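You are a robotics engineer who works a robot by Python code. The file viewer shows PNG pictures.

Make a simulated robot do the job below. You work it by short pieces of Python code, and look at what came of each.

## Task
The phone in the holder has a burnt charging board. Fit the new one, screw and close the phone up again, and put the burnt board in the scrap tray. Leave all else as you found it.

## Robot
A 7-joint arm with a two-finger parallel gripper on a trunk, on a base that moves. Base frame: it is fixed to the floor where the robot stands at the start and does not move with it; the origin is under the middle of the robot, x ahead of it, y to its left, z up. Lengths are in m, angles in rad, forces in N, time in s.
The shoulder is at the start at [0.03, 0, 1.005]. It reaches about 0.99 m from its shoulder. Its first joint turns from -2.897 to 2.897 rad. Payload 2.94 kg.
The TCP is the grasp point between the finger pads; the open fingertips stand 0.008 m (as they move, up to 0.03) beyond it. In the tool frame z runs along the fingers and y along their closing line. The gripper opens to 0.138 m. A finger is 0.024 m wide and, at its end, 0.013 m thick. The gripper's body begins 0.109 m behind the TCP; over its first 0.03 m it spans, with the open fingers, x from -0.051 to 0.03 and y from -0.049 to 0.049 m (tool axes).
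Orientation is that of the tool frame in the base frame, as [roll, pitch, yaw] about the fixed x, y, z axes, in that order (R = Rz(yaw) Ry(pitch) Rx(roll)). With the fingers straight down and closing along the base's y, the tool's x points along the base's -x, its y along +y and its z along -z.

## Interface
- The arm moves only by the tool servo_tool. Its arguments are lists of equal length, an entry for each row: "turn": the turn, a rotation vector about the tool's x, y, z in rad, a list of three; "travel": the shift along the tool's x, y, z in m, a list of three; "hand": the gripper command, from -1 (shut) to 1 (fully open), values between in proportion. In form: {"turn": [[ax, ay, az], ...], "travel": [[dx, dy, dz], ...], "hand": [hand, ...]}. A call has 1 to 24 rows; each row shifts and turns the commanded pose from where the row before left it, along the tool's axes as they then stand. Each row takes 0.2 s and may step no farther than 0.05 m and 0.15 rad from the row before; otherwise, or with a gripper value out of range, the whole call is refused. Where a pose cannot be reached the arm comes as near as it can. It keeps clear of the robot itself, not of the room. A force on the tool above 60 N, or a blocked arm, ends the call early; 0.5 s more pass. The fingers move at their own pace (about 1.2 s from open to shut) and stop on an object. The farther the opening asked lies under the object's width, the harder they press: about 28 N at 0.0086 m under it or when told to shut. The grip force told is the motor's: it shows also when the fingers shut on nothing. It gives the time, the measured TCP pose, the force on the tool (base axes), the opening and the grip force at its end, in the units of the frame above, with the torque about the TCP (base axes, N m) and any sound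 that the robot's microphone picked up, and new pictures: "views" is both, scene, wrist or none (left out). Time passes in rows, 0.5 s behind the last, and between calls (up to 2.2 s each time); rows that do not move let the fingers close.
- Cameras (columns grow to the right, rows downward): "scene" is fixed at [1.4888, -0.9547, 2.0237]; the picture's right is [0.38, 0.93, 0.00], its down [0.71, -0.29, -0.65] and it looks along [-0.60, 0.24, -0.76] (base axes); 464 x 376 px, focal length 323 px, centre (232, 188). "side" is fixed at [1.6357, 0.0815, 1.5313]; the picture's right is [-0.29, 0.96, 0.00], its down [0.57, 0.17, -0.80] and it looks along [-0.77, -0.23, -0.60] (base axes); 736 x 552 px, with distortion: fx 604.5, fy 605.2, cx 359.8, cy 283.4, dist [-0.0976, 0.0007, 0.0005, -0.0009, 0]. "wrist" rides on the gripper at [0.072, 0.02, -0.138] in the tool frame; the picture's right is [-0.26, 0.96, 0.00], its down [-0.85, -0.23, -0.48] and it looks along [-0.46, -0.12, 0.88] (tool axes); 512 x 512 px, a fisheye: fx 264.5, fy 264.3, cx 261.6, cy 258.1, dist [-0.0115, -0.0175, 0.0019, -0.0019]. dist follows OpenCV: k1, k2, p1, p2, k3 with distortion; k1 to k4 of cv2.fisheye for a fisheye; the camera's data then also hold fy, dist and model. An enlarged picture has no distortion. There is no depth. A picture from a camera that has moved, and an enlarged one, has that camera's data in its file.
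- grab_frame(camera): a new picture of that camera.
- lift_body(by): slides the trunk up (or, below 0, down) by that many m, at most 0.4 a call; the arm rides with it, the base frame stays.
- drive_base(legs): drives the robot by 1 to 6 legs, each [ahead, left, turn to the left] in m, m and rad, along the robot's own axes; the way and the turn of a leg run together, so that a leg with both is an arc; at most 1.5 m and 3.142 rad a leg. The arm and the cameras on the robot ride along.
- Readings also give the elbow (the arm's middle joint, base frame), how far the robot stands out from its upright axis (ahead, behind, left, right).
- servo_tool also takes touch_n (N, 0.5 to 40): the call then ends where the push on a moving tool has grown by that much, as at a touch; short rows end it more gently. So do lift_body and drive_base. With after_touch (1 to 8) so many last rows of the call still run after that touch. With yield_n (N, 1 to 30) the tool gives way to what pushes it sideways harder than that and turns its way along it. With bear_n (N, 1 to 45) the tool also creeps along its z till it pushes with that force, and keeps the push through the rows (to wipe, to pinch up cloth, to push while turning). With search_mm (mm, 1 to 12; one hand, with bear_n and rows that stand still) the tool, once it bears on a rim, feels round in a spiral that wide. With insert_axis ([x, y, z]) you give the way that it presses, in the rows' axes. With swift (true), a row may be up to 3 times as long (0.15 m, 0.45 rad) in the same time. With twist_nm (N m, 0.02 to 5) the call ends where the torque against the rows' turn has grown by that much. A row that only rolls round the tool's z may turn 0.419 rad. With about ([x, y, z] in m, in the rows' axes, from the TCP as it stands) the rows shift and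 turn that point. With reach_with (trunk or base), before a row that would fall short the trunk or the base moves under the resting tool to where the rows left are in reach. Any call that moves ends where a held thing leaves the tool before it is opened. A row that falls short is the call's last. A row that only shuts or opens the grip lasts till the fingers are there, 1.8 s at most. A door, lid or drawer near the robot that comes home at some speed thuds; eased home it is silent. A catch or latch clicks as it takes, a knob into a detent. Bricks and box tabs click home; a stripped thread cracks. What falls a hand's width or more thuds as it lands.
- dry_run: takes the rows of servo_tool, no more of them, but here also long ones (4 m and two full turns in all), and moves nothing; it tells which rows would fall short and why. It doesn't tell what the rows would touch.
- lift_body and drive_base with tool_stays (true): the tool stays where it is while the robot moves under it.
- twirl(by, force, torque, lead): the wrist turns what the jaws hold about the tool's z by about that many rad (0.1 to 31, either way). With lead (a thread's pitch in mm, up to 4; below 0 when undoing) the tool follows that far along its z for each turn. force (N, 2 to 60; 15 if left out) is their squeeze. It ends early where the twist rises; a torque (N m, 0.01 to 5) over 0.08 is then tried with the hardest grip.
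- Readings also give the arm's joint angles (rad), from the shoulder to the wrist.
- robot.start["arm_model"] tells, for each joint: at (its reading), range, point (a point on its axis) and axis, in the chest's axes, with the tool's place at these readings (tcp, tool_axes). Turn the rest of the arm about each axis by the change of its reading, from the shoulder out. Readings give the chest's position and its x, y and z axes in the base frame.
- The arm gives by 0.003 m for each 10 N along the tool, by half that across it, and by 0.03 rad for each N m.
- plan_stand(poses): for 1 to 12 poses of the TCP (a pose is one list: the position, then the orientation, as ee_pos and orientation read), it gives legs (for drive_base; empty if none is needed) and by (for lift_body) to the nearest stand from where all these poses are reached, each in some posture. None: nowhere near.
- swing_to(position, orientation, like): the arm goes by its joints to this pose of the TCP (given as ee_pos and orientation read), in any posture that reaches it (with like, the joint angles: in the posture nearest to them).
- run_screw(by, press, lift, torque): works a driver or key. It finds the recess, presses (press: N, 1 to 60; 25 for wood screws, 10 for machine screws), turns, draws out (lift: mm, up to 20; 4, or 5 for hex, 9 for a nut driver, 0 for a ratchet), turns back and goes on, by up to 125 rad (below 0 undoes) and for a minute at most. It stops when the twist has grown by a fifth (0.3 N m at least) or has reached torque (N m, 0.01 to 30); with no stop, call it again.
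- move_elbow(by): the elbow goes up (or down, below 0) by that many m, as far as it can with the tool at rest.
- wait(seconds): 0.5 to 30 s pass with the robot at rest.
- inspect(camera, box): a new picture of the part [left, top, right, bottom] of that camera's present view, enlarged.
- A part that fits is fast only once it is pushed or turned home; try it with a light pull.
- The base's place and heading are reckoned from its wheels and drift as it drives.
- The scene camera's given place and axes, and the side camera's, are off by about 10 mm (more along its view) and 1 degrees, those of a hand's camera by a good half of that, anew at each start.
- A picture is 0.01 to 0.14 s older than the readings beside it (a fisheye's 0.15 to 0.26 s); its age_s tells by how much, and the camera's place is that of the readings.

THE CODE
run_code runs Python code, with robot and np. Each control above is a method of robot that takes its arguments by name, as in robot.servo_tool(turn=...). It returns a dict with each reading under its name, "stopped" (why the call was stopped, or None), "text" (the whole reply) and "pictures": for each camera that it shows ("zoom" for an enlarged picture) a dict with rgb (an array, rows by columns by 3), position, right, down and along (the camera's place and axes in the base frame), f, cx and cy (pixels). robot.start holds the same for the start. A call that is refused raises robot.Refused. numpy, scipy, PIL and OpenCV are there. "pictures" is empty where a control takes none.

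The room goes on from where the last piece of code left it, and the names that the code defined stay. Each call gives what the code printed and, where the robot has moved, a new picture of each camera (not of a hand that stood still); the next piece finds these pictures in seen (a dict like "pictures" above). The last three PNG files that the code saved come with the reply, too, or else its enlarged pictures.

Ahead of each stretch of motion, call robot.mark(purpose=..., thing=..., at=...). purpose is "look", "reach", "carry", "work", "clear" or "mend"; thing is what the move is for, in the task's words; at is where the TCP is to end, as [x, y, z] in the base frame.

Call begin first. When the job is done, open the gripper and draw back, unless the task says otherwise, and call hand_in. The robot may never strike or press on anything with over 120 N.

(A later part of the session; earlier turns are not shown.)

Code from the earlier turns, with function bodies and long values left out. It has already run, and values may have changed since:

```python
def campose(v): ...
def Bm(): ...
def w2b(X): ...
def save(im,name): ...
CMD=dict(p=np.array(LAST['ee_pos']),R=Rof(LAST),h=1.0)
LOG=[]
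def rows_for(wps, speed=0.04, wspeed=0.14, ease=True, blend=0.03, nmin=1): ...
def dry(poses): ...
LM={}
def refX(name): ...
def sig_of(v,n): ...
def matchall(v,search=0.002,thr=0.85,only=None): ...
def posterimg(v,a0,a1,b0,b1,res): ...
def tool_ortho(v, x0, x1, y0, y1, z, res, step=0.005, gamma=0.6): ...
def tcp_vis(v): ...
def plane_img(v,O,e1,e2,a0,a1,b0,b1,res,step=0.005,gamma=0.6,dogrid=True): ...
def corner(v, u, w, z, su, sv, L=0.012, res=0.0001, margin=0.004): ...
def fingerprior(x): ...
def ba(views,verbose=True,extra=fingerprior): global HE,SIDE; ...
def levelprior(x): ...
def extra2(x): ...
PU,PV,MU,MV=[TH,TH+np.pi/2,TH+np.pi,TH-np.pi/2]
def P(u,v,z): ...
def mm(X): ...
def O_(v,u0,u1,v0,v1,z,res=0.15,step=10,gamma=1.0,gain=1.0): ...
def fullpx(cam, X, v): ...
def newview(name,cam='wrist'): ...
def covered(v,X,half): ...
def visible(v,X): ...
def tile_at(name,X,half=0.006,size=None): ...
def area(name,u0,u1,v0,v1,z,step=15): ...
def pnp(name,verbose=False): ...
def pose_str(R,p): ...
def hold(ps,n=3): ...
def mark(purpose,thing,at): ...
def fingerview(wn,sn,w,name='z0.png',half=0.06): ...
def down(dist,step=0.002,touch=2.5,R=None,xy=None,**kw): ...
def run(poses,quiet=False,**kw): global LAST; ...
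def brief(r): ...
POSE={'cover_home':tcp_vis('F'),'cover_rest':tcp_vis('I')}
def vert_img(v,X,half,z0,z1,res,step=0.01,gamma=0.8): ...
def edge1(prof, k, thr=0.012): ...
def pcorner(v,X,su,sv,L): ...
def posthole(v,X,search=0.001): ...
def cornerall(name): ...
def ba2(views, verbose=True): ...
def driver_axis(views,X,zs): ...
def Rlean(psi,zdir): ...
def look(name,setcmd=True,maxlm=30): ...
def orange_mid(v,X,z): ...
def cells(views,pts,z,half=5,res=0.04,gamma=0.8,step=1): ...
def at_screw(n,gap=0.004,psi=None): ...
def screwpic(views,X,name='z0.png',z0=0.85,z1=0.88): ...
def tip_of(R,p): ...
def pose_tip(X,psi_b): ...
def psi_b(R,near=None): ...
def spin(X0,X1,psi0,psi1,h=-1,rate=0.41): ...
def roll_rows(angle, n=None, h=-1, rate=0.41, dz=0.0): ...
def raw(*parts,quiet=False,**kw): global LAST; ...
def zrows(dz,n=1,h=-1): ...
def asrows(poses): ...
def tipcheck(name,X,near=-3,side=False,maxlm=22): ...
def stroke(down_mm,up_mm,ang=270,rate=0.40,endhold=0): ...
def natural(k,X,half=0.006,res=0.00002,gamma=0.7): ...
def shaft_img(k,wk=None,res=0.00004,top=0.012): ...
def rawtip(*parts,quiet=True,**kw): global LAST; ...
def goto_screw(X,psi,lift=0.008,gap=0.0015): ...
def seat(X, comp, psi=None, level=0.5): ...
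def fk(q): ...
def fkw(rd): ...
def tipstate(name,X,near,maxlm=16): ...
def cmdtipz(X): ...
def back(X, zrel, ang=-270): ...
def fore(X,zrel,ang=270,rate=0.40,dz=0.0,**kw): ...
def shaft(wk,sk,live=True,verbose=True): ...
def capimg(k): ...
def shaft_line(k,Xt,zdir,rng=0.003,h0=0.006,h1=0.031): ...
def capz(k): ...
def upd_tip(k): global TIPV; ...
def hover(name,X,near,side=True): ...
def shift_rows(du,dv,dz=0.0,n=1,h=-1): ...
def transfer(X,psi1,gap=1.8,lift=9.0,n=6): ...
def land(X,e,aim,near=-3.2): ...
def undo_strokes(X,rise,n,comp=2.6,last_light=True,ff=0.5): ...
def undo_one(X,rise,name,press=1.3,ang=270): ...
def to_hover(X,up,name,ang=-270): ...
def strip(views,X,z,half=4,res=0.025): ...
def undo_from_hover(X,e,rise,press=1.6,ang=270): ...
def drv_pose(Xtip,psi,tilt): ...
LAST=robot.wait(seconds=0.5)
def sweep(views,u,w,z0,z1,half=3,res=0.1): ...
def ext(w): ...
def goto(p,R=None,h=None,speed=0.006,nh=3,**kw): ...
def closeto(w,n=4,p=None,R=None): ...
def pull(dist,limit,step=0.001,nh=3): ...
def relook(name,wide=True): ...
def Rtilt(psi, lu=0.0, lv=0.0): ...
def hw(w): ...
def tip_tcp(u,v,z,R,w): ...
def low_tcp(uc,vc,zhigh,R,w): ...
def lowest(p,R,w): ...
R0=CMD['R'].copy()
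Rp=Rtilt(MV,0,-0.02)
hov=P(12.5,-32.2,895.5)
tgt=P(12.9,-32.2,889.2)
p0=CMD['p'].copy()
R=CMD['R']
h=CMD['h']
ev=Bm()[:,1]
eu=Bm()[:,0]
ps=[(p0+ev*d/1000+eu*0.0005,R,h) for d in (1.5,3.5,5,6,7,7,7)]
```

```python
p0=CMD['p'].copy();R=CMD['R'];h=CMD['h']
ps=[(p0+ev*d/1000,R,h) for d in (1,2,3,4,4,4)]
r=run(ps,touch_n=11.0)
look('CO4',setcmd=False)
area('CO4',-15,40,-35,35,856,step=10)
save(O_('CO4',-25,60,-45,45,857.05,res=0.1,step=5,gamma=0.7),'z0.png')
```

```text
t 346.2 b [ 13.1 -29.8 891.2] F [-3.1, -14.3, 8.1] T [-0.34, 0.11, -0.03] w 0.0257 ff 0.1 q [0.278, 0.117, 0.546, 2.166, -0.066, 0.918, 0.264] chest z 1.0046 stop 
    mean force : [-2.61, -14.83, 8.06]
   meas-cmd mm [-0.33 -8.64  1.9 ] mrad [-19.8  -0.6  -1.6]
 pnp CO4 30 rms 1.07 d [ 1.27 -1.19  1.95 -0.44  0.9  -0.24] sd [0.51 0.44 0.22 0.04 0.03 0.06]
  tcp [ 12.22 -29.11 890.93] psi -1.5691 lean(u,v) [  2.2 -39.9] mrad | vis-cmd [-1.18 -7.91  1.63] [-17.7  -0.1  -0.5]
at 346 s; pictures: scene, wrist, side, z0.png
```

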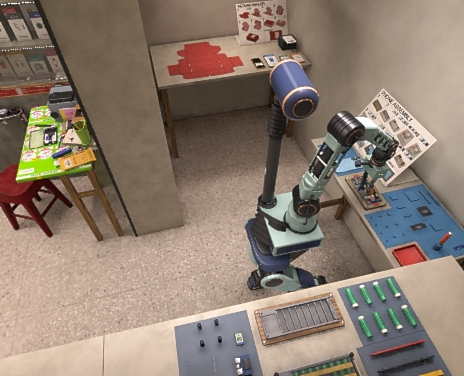

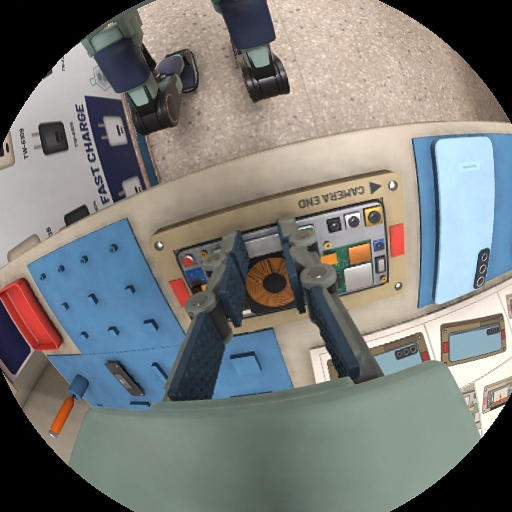

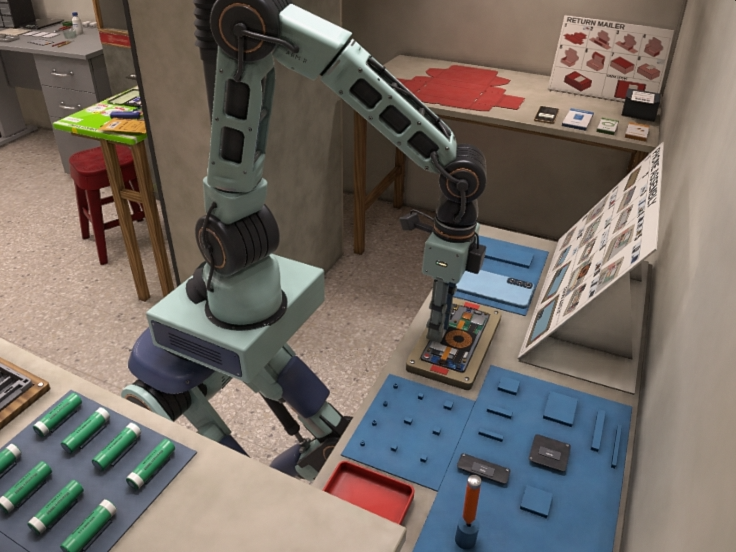

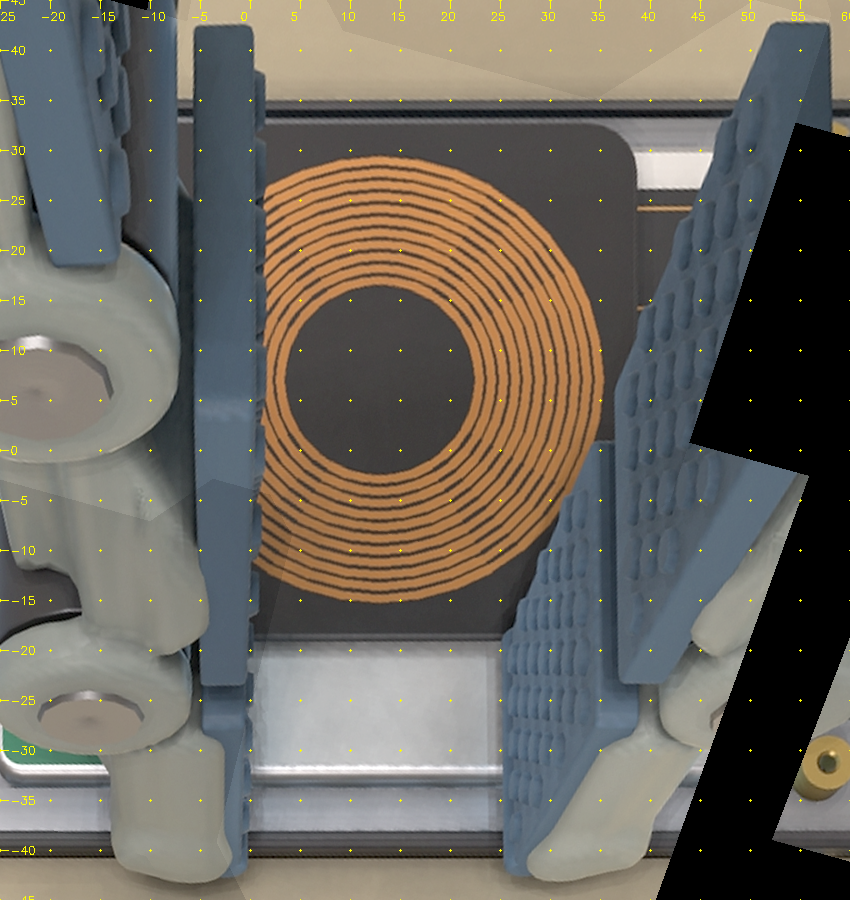

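```python
for r_,c_ in LOG:
    ex={k:v for k,v in r_.items() if k in('heard',) or 'hear' in k}
    if ex or r_['clock']>295: print(r_['clock'],np.round(w2b(r_['ee_pos'])*1000,1),r_['wrist_force'],r_.get('mean force'),r_['width'],r_['finger_force'],ex,(r_['stopped'] or '')[:30])
print(LAST['text'])
```

```text
19.7 [ -0.8   0.  904. ] [-0.1, 0.4, -0.1] [0.13, 0.18, -0.74] 0.0803 26.0 {'heard': 'pop'} 
295.9 [ 66.1  -1.1 902. ] [0.4, -0.2, 0.9] [-0.07, 0.28, -0.31] 0.0802 0.0 {} 
297.4 [ 67.8   0.7 886.5] [-0.3, -0.2, 0.2] [-0.06, 0.18, -0.17] 0.076 0.1 {} 
298.3 [ 68.1  -1.6 885.7] [0.2, -0.7, 2.2] [0.24, -0.46, 1.12] 0.0708 21.9 {} 
300.9 [ 68.5  -0.9 894.1] [-0.6, -0.1, 0.2] [-0.06, -0.24, 0.02] 0.0708 21.5 {'heard': 'pop'} 
304.0 [245.2 114.1 880.2] [0.0, 1.0, -0.3] [0.25, 0.03, -0.35] 0.0708 22.1 {} 
306.0 [245.7 115.5 874.7] [-0.4, -0.4, 0.0] None 0.0708 22.3 {} stopped in row 7: the force on
307.1 [245.3 115.5 874.7] [0.3, 0.1, -1.2] [-0.22, 0.0, 0.18] 0.138 0.1 {} 
310.8 [-56.    9.1 897.5] [0.4, -0.4, 0.4] [-0.12, -0.25, 0.06] 0.138 0.1 {} 
312.5 [-54.7   9.  891.3] [0.0, -0.1, 0.2] [-0.08, 0.07, 0.29] 0.0569 0.1 {} 
313.0 [-55.7   8.3 891.7] [-0.3, -0.2, 0.6] None 0.0535 0.2 {} 
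314.9 [-56.    8.1 890.8] [-0.1, 0.2, 0.2] None 0.0535 0.0 {} stopped in row 7: the force on
315.8 [-56.1   8.1 890.6] [0.6, 0.2, 2.7] [-0.21, -0.46, 2.35] 0.0535 0.1 {} 
317.0 [-58.1   9.  890.5] [-2.9, 0.2, 6.9] [-2.06, -0.2, 5.74] 0.0453 5.8 {} 
319.1 [-55.4 -18.1 889.8] [0.2, 0.3, -0.4] [-0.1, 0.24, -0.44] 0.0568 0.1 {} 
321.1 [-55.3 -18.7 887.9] [-0.6, -1.1, 4.7] [-0.44, -0.84, 4.72] 0.0538 0.2 {} 
322.3 [-56.6 -18.6 889.8] [-1.1, -0.6, 8.0] [-0.91, -0.79, 6.95] 0.0504 6.7 {} 
326.2 [-33.2   8.7 895.6] [-0.6, -1.0, -0.5] [0.25, 0.2, -0.18] 0.0561 0.1 {} 
328.0 [-32.8  10.2 889.4] [-0.5, -0.2, 1.0] [0.3, 0.27, 1.25] 0.0561 0.1 {} 
329.4 [-32.7  10.2 889.8] [1.1, -0.7, 3.7] [0.51, -0.15, 3.19] 0.0525 22.7 {} 
331.6 [-33.2  10.8 894.9] [-0.3, -0.1, 0.0] [-0.19, 0.19, 0.01] 0.0525 22.0 {'heard': 'pop'} 
335.1 [202.5 190.6 883.9] [0.5, -0.1, -0.4] [0.08, 0.3, -0.28] 0.0525 22.0 {} 
336.9 [202.6 195.2 878.1] [-0.6, -0.7, 0.6] None 0.0525 21.6 {} stopped in row 6: the force on
337.7 [202.6 195.1 878.1] [-0.2, -0.9, 0.9] [-0.13, -0.04, -0.13] 0.06 0.0 {} 
341.4 [ 15.6 -31.3 895.9] [-0.6, 0.2, -0.9] [-0.05, 0.0, -0.1] 0.0257 0.0 {} 
343.2 [ 12.3 -33.2 890.6] [0.1, -1.2, 5.3] [0.16, -0.83, 5.47] 0.0257 0.0 {} 
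344.8 [ 13.  -30.2 891.1] [-1.6, -10.3, 5.4] [-2.13, -8.98, 6.4] 0.0257 0.0 {} 
346.2 [ 13.1 -29.8 891.2] [-3.1, -14.3, 8.1] [-2.61, -14.83, 8.06] 0.0257 0.1 {} 
clock: 346.2
ee_pos: [0.8453, -0.0156, 0.8912]
orientation: [-3.139, -0.042, -1.72]
wrist_force: [-3.1, -14.3, 8.1]
mean force: [-2.61, -14.83, 8.06]
torque: [-0.34, 0.11, -0.03]
width: 0.0257
finger_force: 0.1
joint angles: [0.278, 0.117, 0.546, 2.166, -0.066, 0.918, 0.264]
elbow: [0.8797, -0.2922, 1.358]
joints allow a turn about the tool's z of: [2.793, -4.363]
trunk travel left (down, up): [-0.226, 0.228]
robot x, y, heading: [0.8568, -0.3934, 1.373]
stands out: [0.428, 0.283, 0.283, 0.283]
chest position: [0.8555, -0.3934, 1.0046]
chest axes: [[0.1934, 0.9811, 0.0019], [-0.9811, 0.1934, 0.0002], [-0.0002, -0.0019, 1.0]]
at 346 s; pictures: none, as the robot has not moved
```

```python
p0=CMD['p'].copy();R=CMD['R'];h=CMD['h'];ez=np.array([0,0,1.])
ps=[(p0+ez*d/1000,R,h) for d in (1,2,2.8,2.8,2.8)]
r=run(ps)
look('CO5',setcmd=False)
area('CO5',-15,40,-35,35,856,step=10)
save(O_('CO5',-25,60,-45,45,857.05,res=0.1,step=5,gamma=0.7),'z0.png')
```

```text
t 347.3 b [ 14.  -22.9 890.6] F [-0.5, -0.5, -0.3] T [0.01, 0.01, -0.03] w 0.0257 ff 0.0 q [0.279, 0.115, 0.543, 2.164, -0.072, 0.902, 0.264] chest z 1.005 stop 
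    mean force : [-0.12, 0.31, 0.2]
    heard : pop
   meas-cmd mm [ 0.55 -1.73 -1.5 ] mrad [-0.8  0.5 -3.6]
 pnp CO5 30 rms 1.15 d [-5.39  1.61  1.74 -0.67  0.63  0.27] sd [0.47 0.4  0.21 0.04 0.03 0.06]
  tcp [ 13.26 -21.71 890.84] psi -1.5702 lean(u,v) [  0.7 -28.9] mrad | vis-cmd [-0.14 -0.51 -1.26] [-6.7  1.4 -1.6]
at 347 s; pictures: scene, wrist, side, z0.png
```

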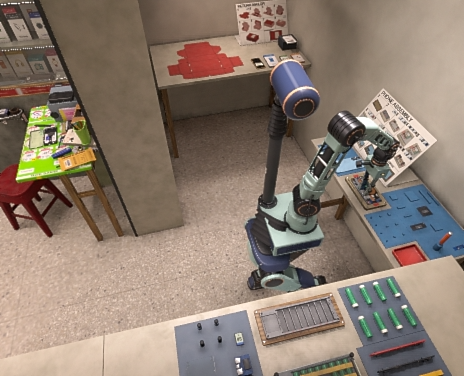

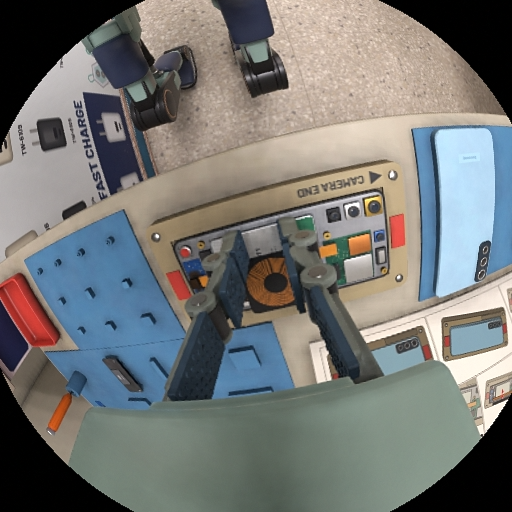

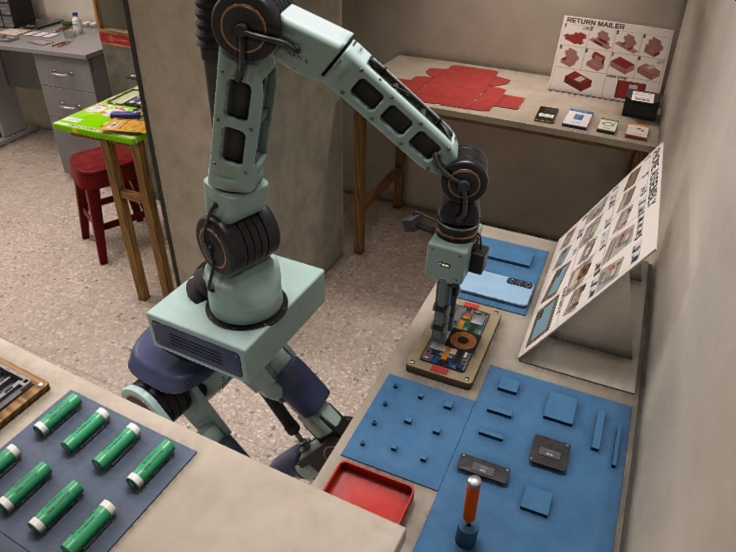

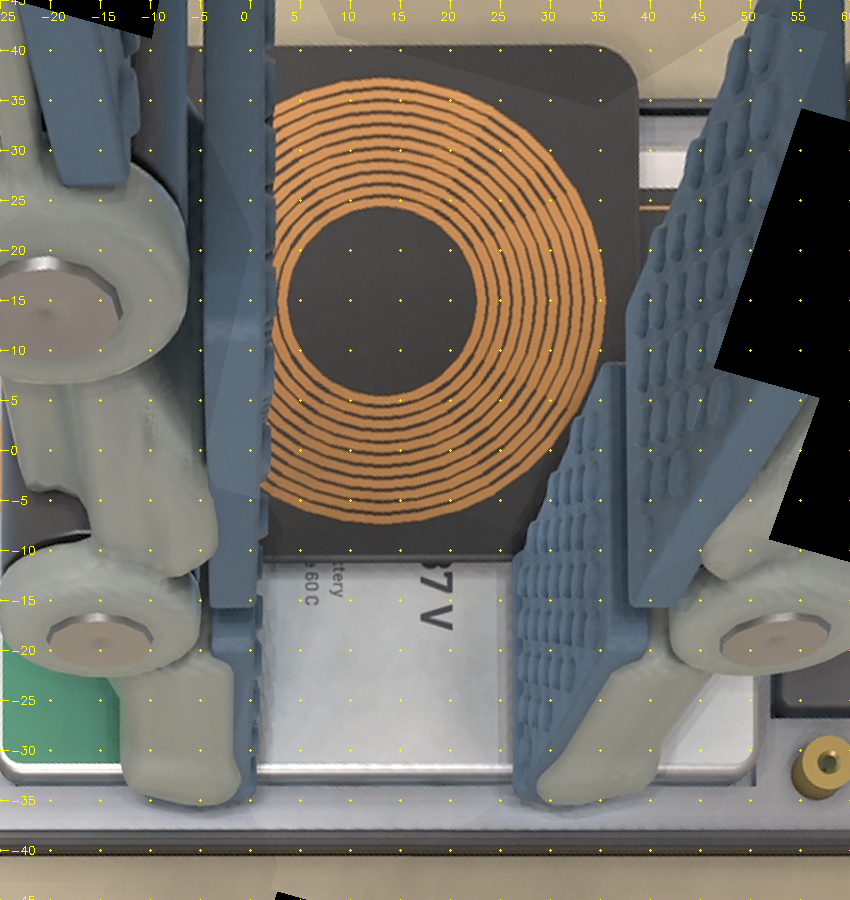

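```python
R,p0=tcp_vis('CO5');CMD.update(p=p0,R=R);h=CMD['h']
ps=[(p0+ev*d/1000+ez*0.0002,R,h) for d in (1.5,3.5,5.0,5.3)]
r=run(ps,quiet=True)
G_COIL=P(13.1,45.0,888.2)
mark('reach','charging coil',G_COIL)
q=CMD['p'].copy()
ps=rows_for([(q+ez*0.007-ev*0.001,R,h),(G_COIL+ez*0.011,R,hw(57)),(G_COIL+ez*0.006,R,hw(57))],speed=0.02,blend=0.003)
ps=[(q+ez*0.003-ev*0.0008,R,h),(q+ez*0.007,R,hw(35))]+[(q+(G_COIL-q)*np.array([f,f,0])+ez*dz/1000,R,hw(57)) for f,dz in ((0.15,8),(0.45,8),(0.75,8),(0.95,6.5),(1,3.5))]
r=run(hold(ps,2))
look('CO6')
area('CO6',-40,85,-25,50,856,step=10)
save(O_('CO6',-45,90,-35,60,857.05,res=0.1,step=5,gamma=0.7),'z0.png')
```

```text
t 350.1 b [ 14.3  44.2 896.4] F [0.2, 0.5, -0.3] T [0.03, 0.0, -0.01] w 0.0572 ff 0.0 q [0.29, 0.295, 0.572, 1.941, -0.187, 0.981, 0.33] chest z 1.0049 stop 
    mean force : [-0.07, 0.19, 0.03]
   meas-cmd mm [ 1.24 -0.82  1.86] mrad [ 5.9 -1.9 -2. ]
 pnp CO6 36 rms 0.99 d [-1.86  0.3   2.7  -0.69  0.95 -0.72] sd [0.44 0.37 0.17 0.03 0.03 0.03]
  tcp [ 13.93  45.54 895.83] psi -1.5699 lean(u,v) [  2.3 -24.9] mrad | vis-cmd [0.83 0.54 1.29] [ 4.1 -1.6  0.3]
at 350 s; pictures: scene, wrist, side, z0.png
```

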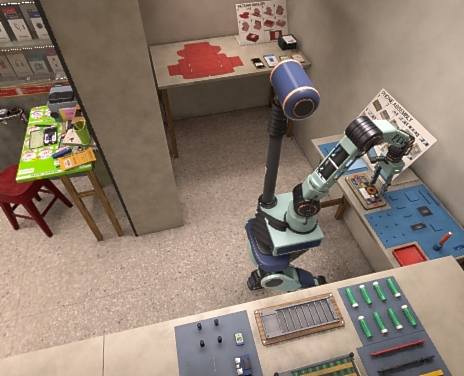

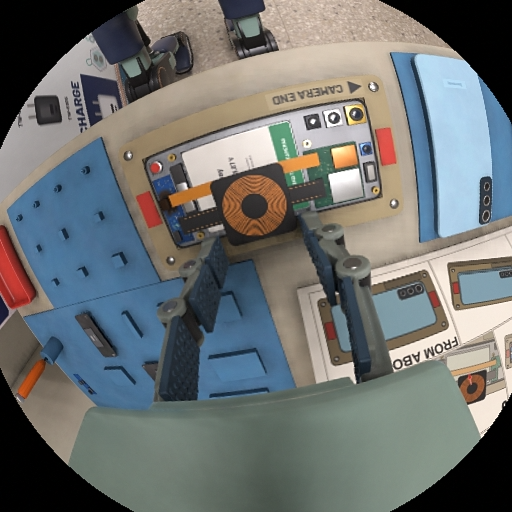

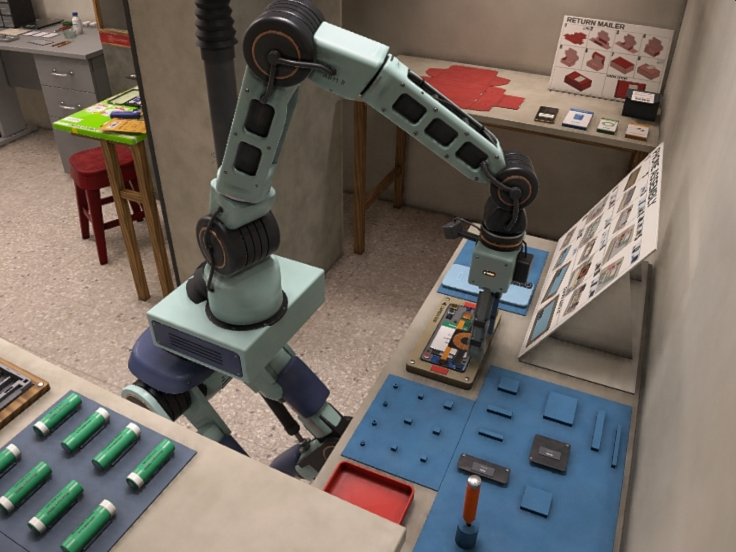

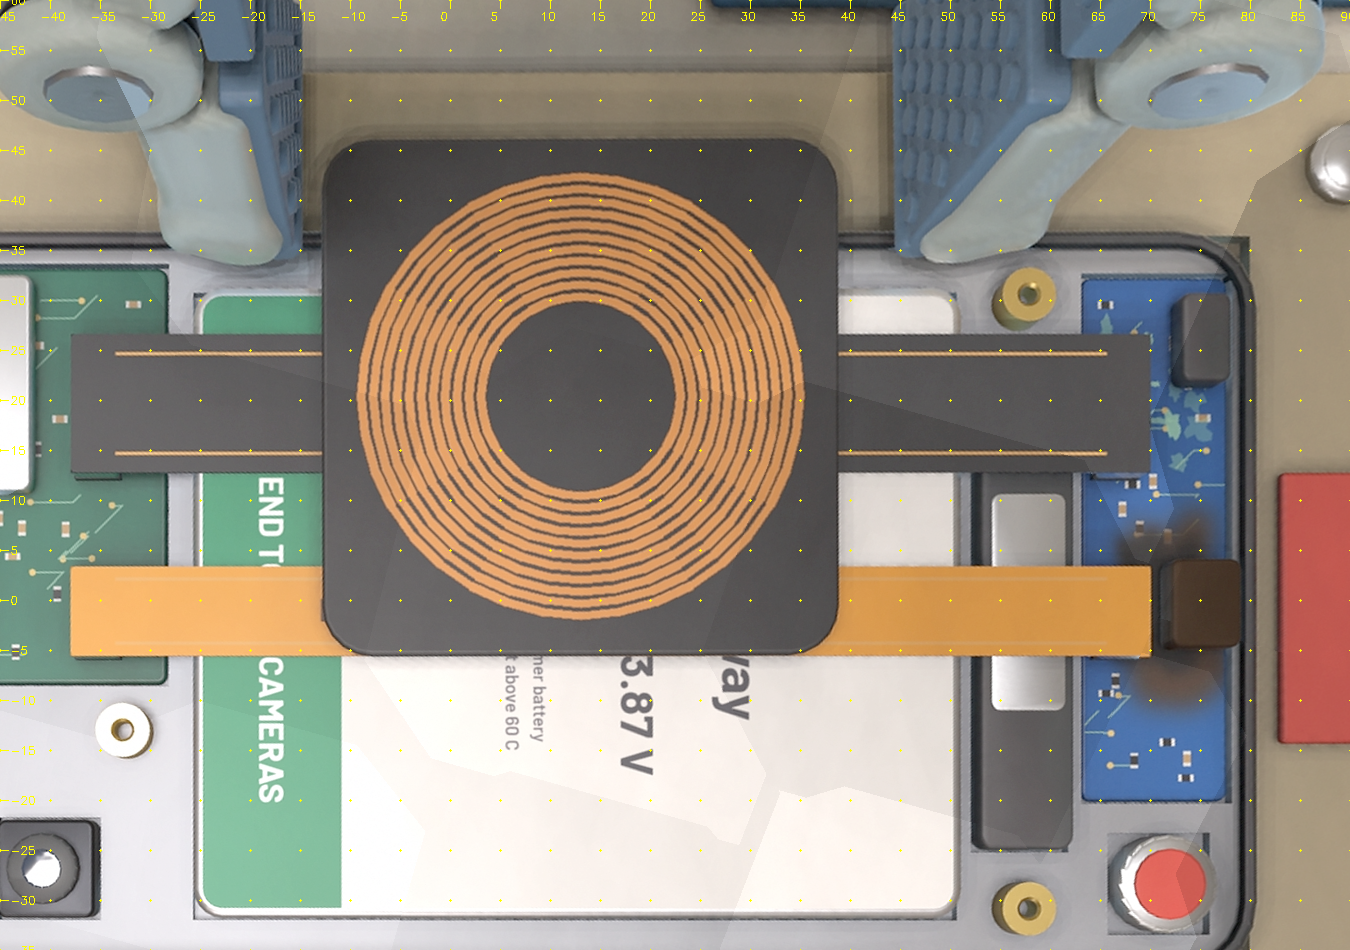

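```python
R=CMD['R'].copy()
tgt=P(12.95,45.0,888.1)
ps=[(np.r_[tgt[:2],z/1000],R,hw(57)) for z in (894.5,892,890,888.8,888.1,888.1,888.1)]
r=run(ps,touch_n=3.0)
look('CO7')
area('CO7',-25,60,25,50,856,step=10)
save(O_('CO7',-35,65,-10,60,856.5,res=0.1,step=5,gamma=0.7),'z0.png')
```

```text
t 351.7 b [ 12.2  43.7 888. ] F [-1.0, -1.4, 0.4] T [0.0, 0.0, -0.01] w 0.0572 ff 0.6 q [0.279, 0.307, 0.569, 1.953, -0.195, 0.96, 0.342] chest z 1.0049 stop 
    mean force : [-0.46, 0.49, 0.46]
   meas-cmd mm [-0.76 -1.35 -0.1 ] mrad [ 1.9  0.7 -2.3]
 pnp CO7 33 rms 1.02 d [ 0.88 -1.25  2.21 -0.5   1.   -0.27] sd [0.46 0.39 0.17 0.03 0.03 0.03]
  tcp [ 11.44  45.   887.86] psi -1.5702 lean(u,v) [  2.1 -22.2] mrad | vis-cmd [-1.51  0.   -0.24] [ 2.7  0.2 -0.3]
at 352 s; pictures: scene, wrist, side, z0.png
```

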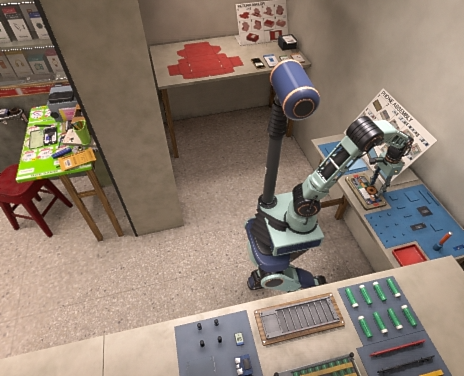

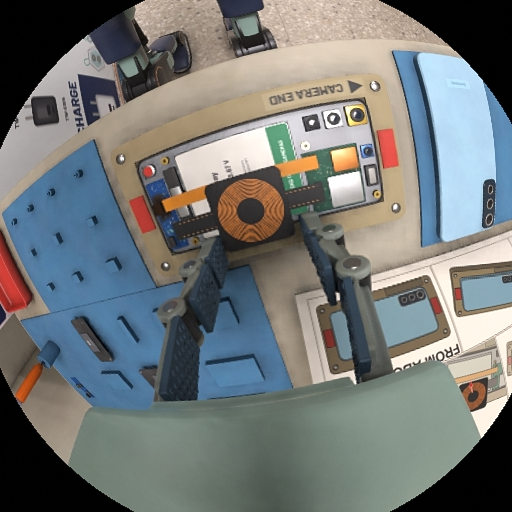

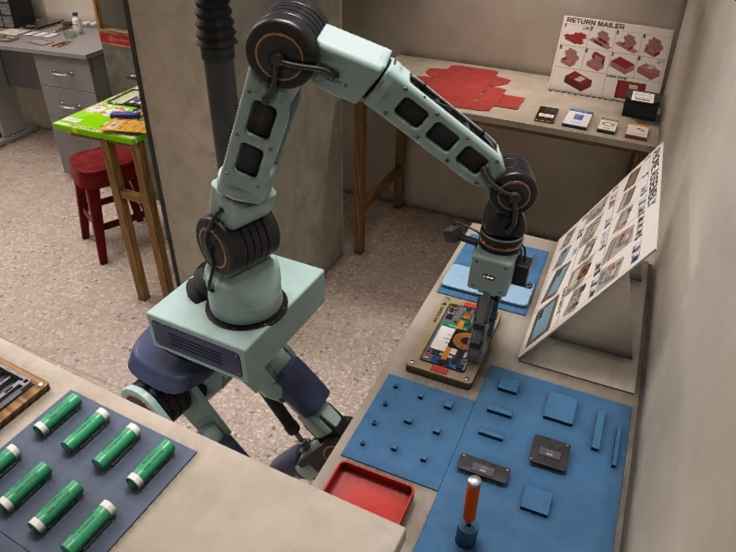

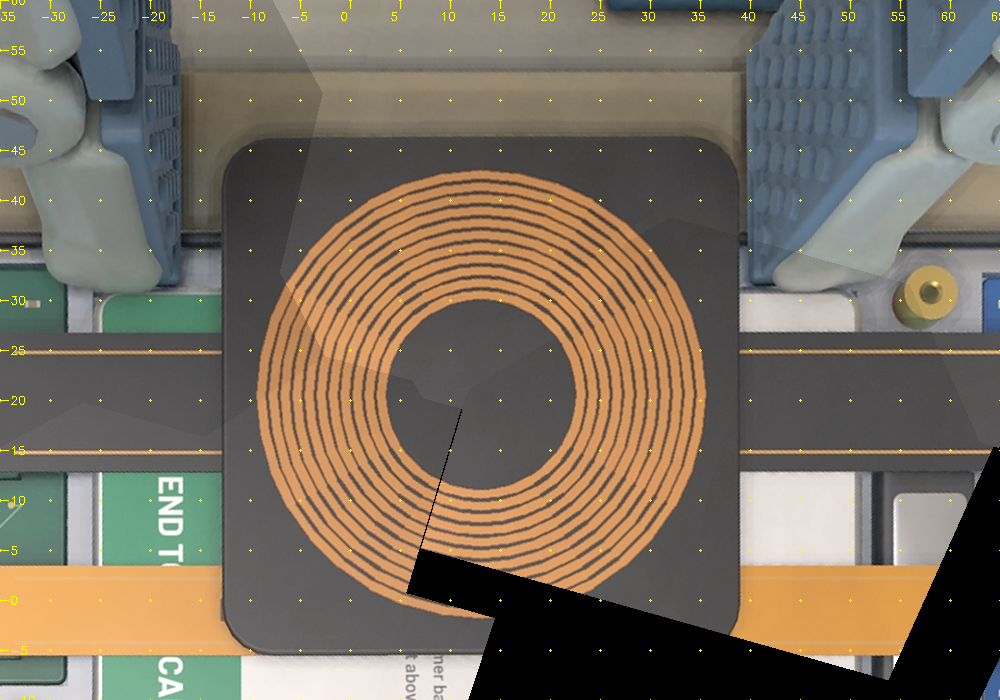

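```python
R=CMD['R'].copy();p=CMD['p']+eu*0.0016+ez*0.0003
r=run([(p,R,hw(57))]+[(p,R,hw(45))]*4)
look('COIL_pick');POSE['COIL_pick']=tcp_vis('COIL_pick')
area('COIL_pick',-15,40,-5,45,857,step=10)
a=O_('COIL_pick',-25,55,-15,55,857.05,res=0.12,step=5,gamma=0.7)
z0_=mm(CMD['p'])[2]
mark('carry','charging coil',P(264,219,876.5))
r=pull(0.007,8,step=0.002)
look('CO8');area('CO8',-15,40,-5,45,863,step=10)
b=O_('CO8',-25,55,-15,55,857.05+mm(CMD['p'])[2]-z0_,res=0.12,step=5,gamma=0.7)
save(np.hstack([a,b]),'z0.png')
```

```text
t 353.0 b [ 13.7  45.3 887.9] F [0.4, 2.6, 2.5] T [0.01, -0.02, -0.03] w 0.0522 ff 16.6 q [0.284, 0.304, 0.569, 1.957, -0.192, 0.956, 0.337] chest z 1.0049 stop 
    mean force : [0.0, 2.24, 2.03]
   meas-cmd mm [ 0.63  0.29 -0.26] mrad [ 4.2  1.5 -4. ]
 pnp COIL_pick 31 rms 1.02 d [ 0.14  0.01  2.26 -0.33  0.04  0.61] sd [0.46 0.4  0.17 0.03 0.03 0.03]
  tcp [ 13.67  44.83 888.28] psi -1.5718 lean(u,v) [  1.  -20.1] mrad | vis-cmd [ 0.63 -0.17  0.12] [ 2.1  1.  -1.6]
t 354.6 b [ 15.   43.6 894.7] F [-0.2, 0.4, 0.4] T [0.01, 0.0, -0.01] w 0.0522 ff 16.1 q [0.288, 0.291, 0.571, 1.951, -0.183, 0.972, 0.328] chest z 1.0049 stop 
    mean force : [0.04, 0.14, -0.09]
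   meas-cmd mm [ 1.37 -1.26 -0.58] mrad [ 0.1  0.5 -0.5]
 pnp CO8 35 rms 0.97 d [-0.21  0.16  1.08 -0.98  0.86 -0.46] sd [0.44 0.36 0.16 0.03 0.03 0.03]
  tcp [ 13.63  43.82 894.15] psi -1.5709 lean(u,v) [  0.7 -21. ] mrad | vis-cmd [-0.04 -1.01 -1.13] [-0.9  0.4  0.8]
at 355 s; pictures: scene, wrist, side, z0.png
```

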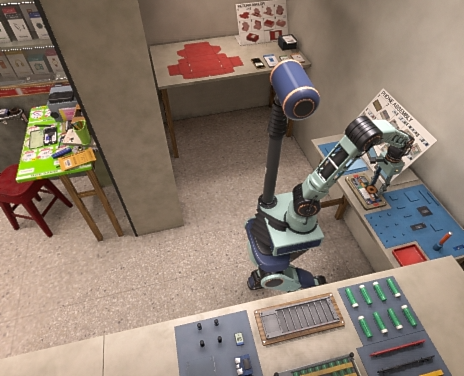

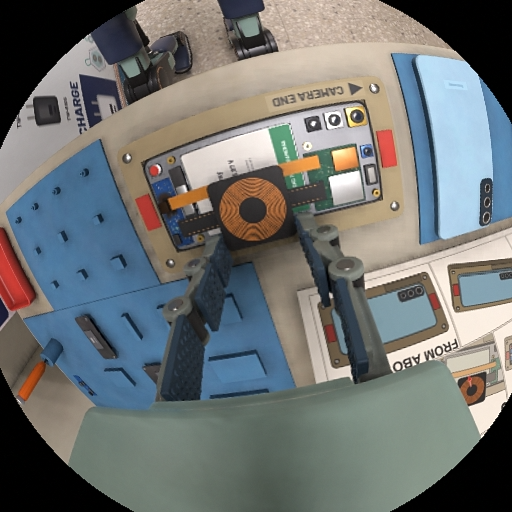

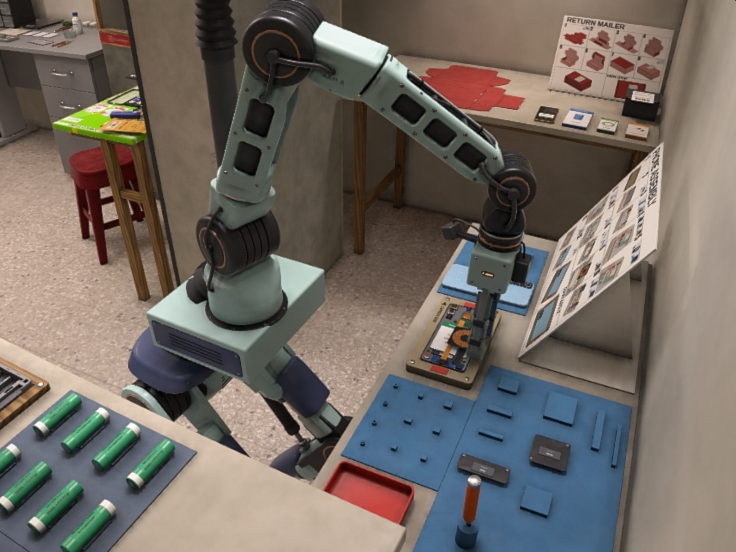

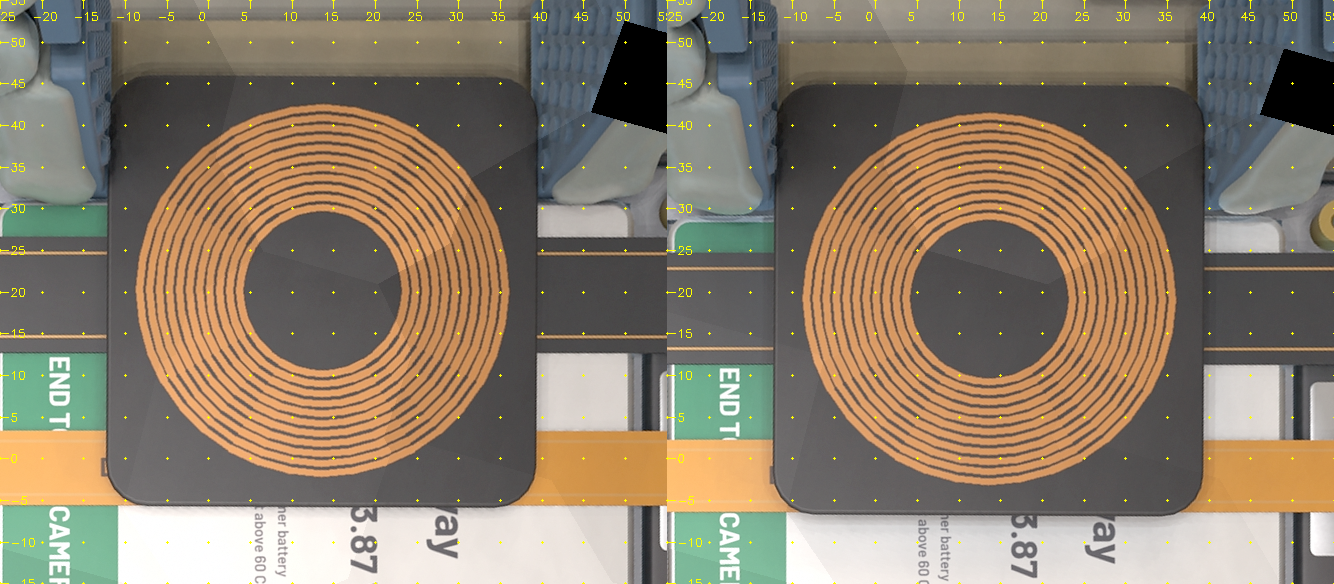

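```python
R=CMD['R'].copy();h=CMD['h'];p0=CMD['p'].copy()
tgt=P(69.7,109.7+24.7,876.4)
mark('carry','charging coil',tgt)
ps=rows_for([(p0+ez*0.008,R,h),(tgt+ez*0.024,R,h),(tgt+ez*0.006,R,h)],speed=0.022,blend=0.012)
print([mm(p).round().tolist() for p,R_,h_ in ps]);dry(ps)
r=run(hold(ps,2))
for n in ['k_mb0','k_mb1','k_mb2','k_mb3']: LM[n]['off']=True
look('CO9');area('CO9',40,100,80,140,851,step=12)
area('CO9',-45,85,-35,40,854,step=12)
save(O_('CO9',30,110,70,150,857.05+mm(CMD['p'])[2]-888.28,res=0.12,step=5,gamma=0.7),'z0.png')
newview('S_open3','side');area('S_open3',-85,85,-40,40,855,step=20)
save(O_('S_open3',-50,90,-45,45,856,res=0.1,step=5,gamma=0.7),'z1.png')
```

```text
[[15.0, 46.0, 902.0], [26.0, 63.0, 902.0], [36.0, 80.0, 901.0], [47.0, 98.0, 901.0], [58.0, 115.0, 901.0], [68.0, 132.0, 899.0], [70.0, 134.0, 889.0], [70.0, 134.0, 882.0]]
every row is in reach
t 356.7 b [ 70.6 134.2 881.7] F [0.2, 0.1, -1.1] T [0.02, 0.01, 0.02] w 0.0522 ff 16.3 q [0.293, 0.52, 0.485, 1.649, -0.267, 1.061, 0.232] chest z 1.0049 stop 
    mean force : [0.21, 0.0, -0.35]
   meas-cmd mm [ 0.94 -0.21 -0.7 ] mrad [ 1.   0.1 -1.3]
 pnp CO9 30 rms 0.65 d [-0.63  0.37  1.67 -1.96  1.39  0.28] sd [0.47 0.28 0.18 0.03 0.03 0.03]
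  tcp [ 68.66 135.08 882.19] psi -1.5709 lean(u,v) [  0.6 -21.7] mrad | vis-cmd [-1.04  0.68 -0.21] [-0.7  0.1  0. ]
at 357 s; pictures: scene, wrist, side, z0.png, z1.png
```

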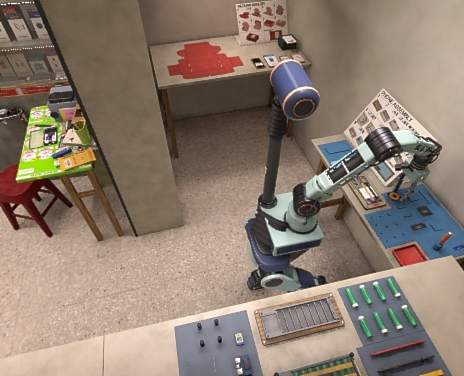

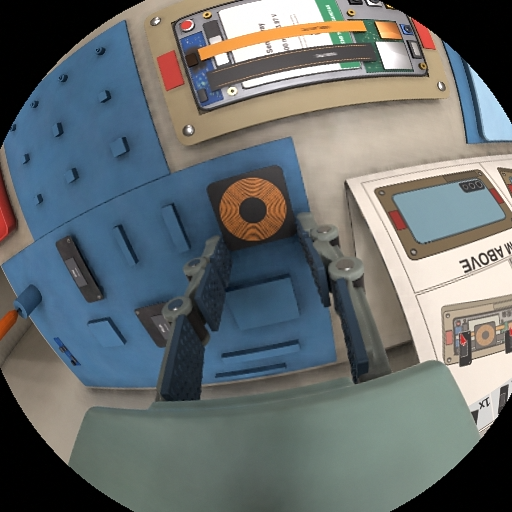

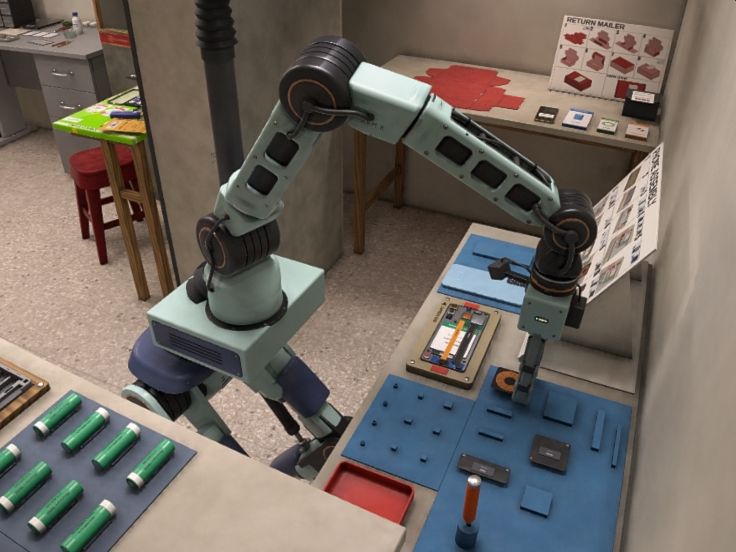

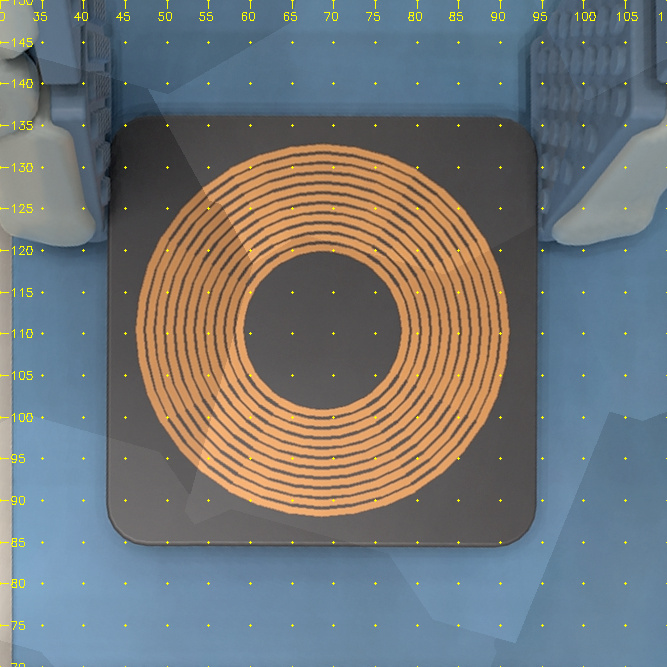

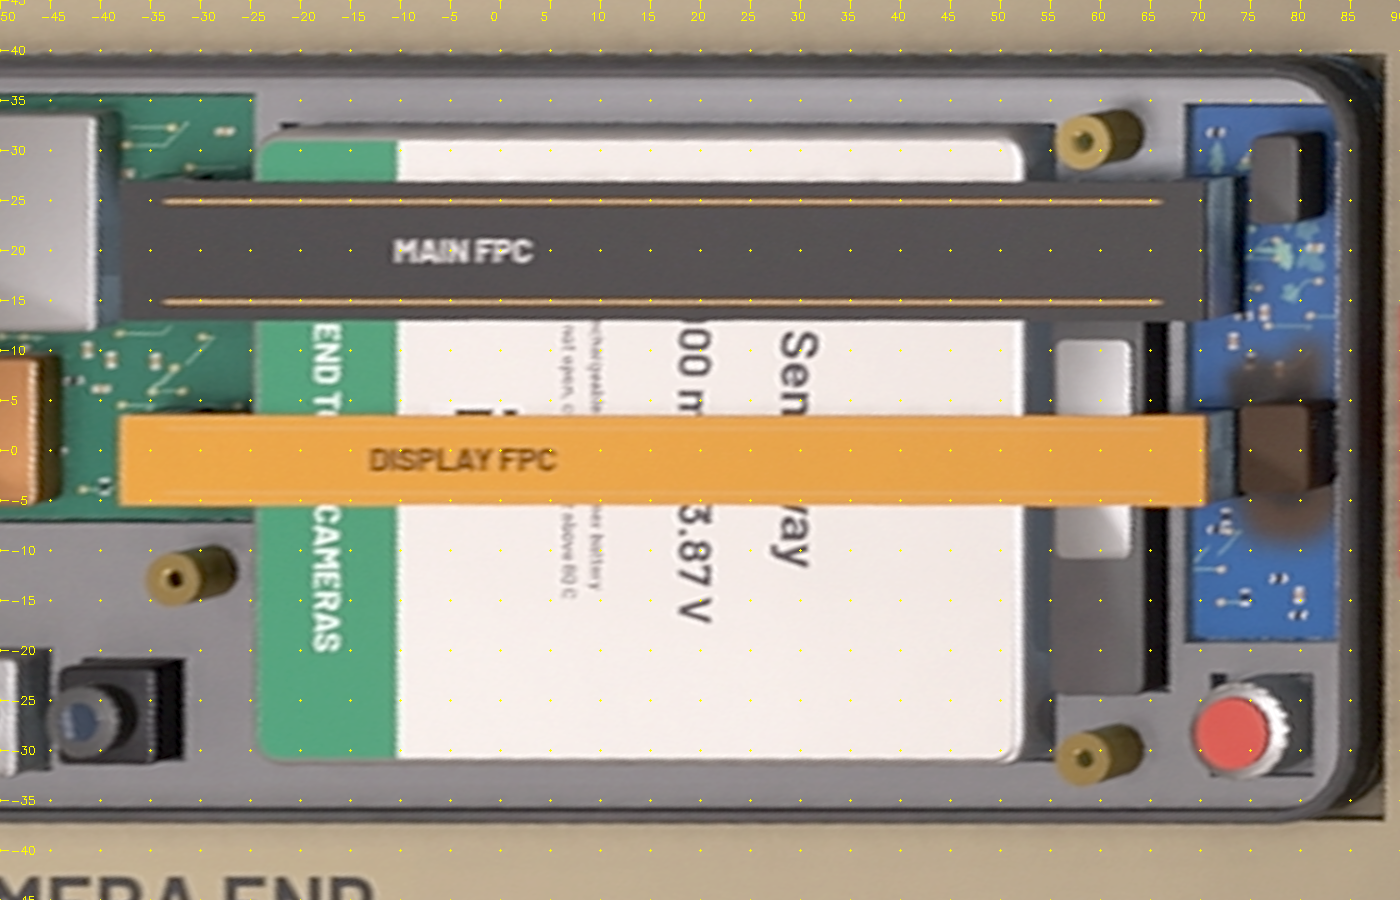

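```python
R=CMD['R'].copy();h=CMD['h']
tgt=P(69.5,134.4,876.4)
ps=[(np.r_[tgt[:2],z/1000],R,h) for z in (880,878.2,877.3,876.7,876.2,875.7,875.2,874.7)]
r=run(ps,touch_n=2.0)
look('COIL_rest');POSE['COIL_rest']=tcp_vis('COIL_rest')
for X in [P(68,20,854),P(-36,20,854),P(75,27,854),P(75,0,854),P(68,0,854),P(-36,0,854),P(58,0,854),P(75,-15,852)]: tile_at('COIL_rest',X,size=14)
print(mm(campose('COIL_rest')[1]))
a=np.hstack([natural('COIL_rest',P(68,18,854),half=0.02,res=0.00006),natural('COIL_rest',P(-36,14,854),half=0.02,res=0.00006)])
save(a,'z0.png')
b=np.hstack([natural('CO1',P(-36,0,854),half=0.02,res=0.00006),natural('S_open3',P(70,8,854),half=0.03,res=0.00009)])
save(b,'z1.png')
```

```text
t 359.0 b [ 70.7 132.4 876.6] F [-0.3, -0.3, 0.8] T [-0.01, -0.02, -0.02] w 0.0522 ff 16.0 q [0.295, 0.524, 0.483, 1.66, -0.269, 1.047, 0.232] chest z 1.0049 stop stopped in row 8: the force on the tool changed by as much as was asked; the commanded pose now lies on the ro
   meas-cmd mm [ 1.21 -2.02  0.  ] mrad [ 1.7  0.  -1.3]
 pnp COIL_rest 33 rms 0.79 d [ 0.1  -0.35  1.25 -0.47  0.95  0.24] sd [0.39 0.29 0.18 0.02 0.03 0.02]
  tcp [ 70.13 133.37 876.92] psi -1.5707 lean(u,v) [  0.7 -21.1] mrad | vis-cmd [ 0.63 -1.03  0.32] [ 0.6 -0.1  0.2]
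[  50.18   59.78 1015.95]
at 359 s; pictures: scene, wrist, side, z0.png, z1.png
```

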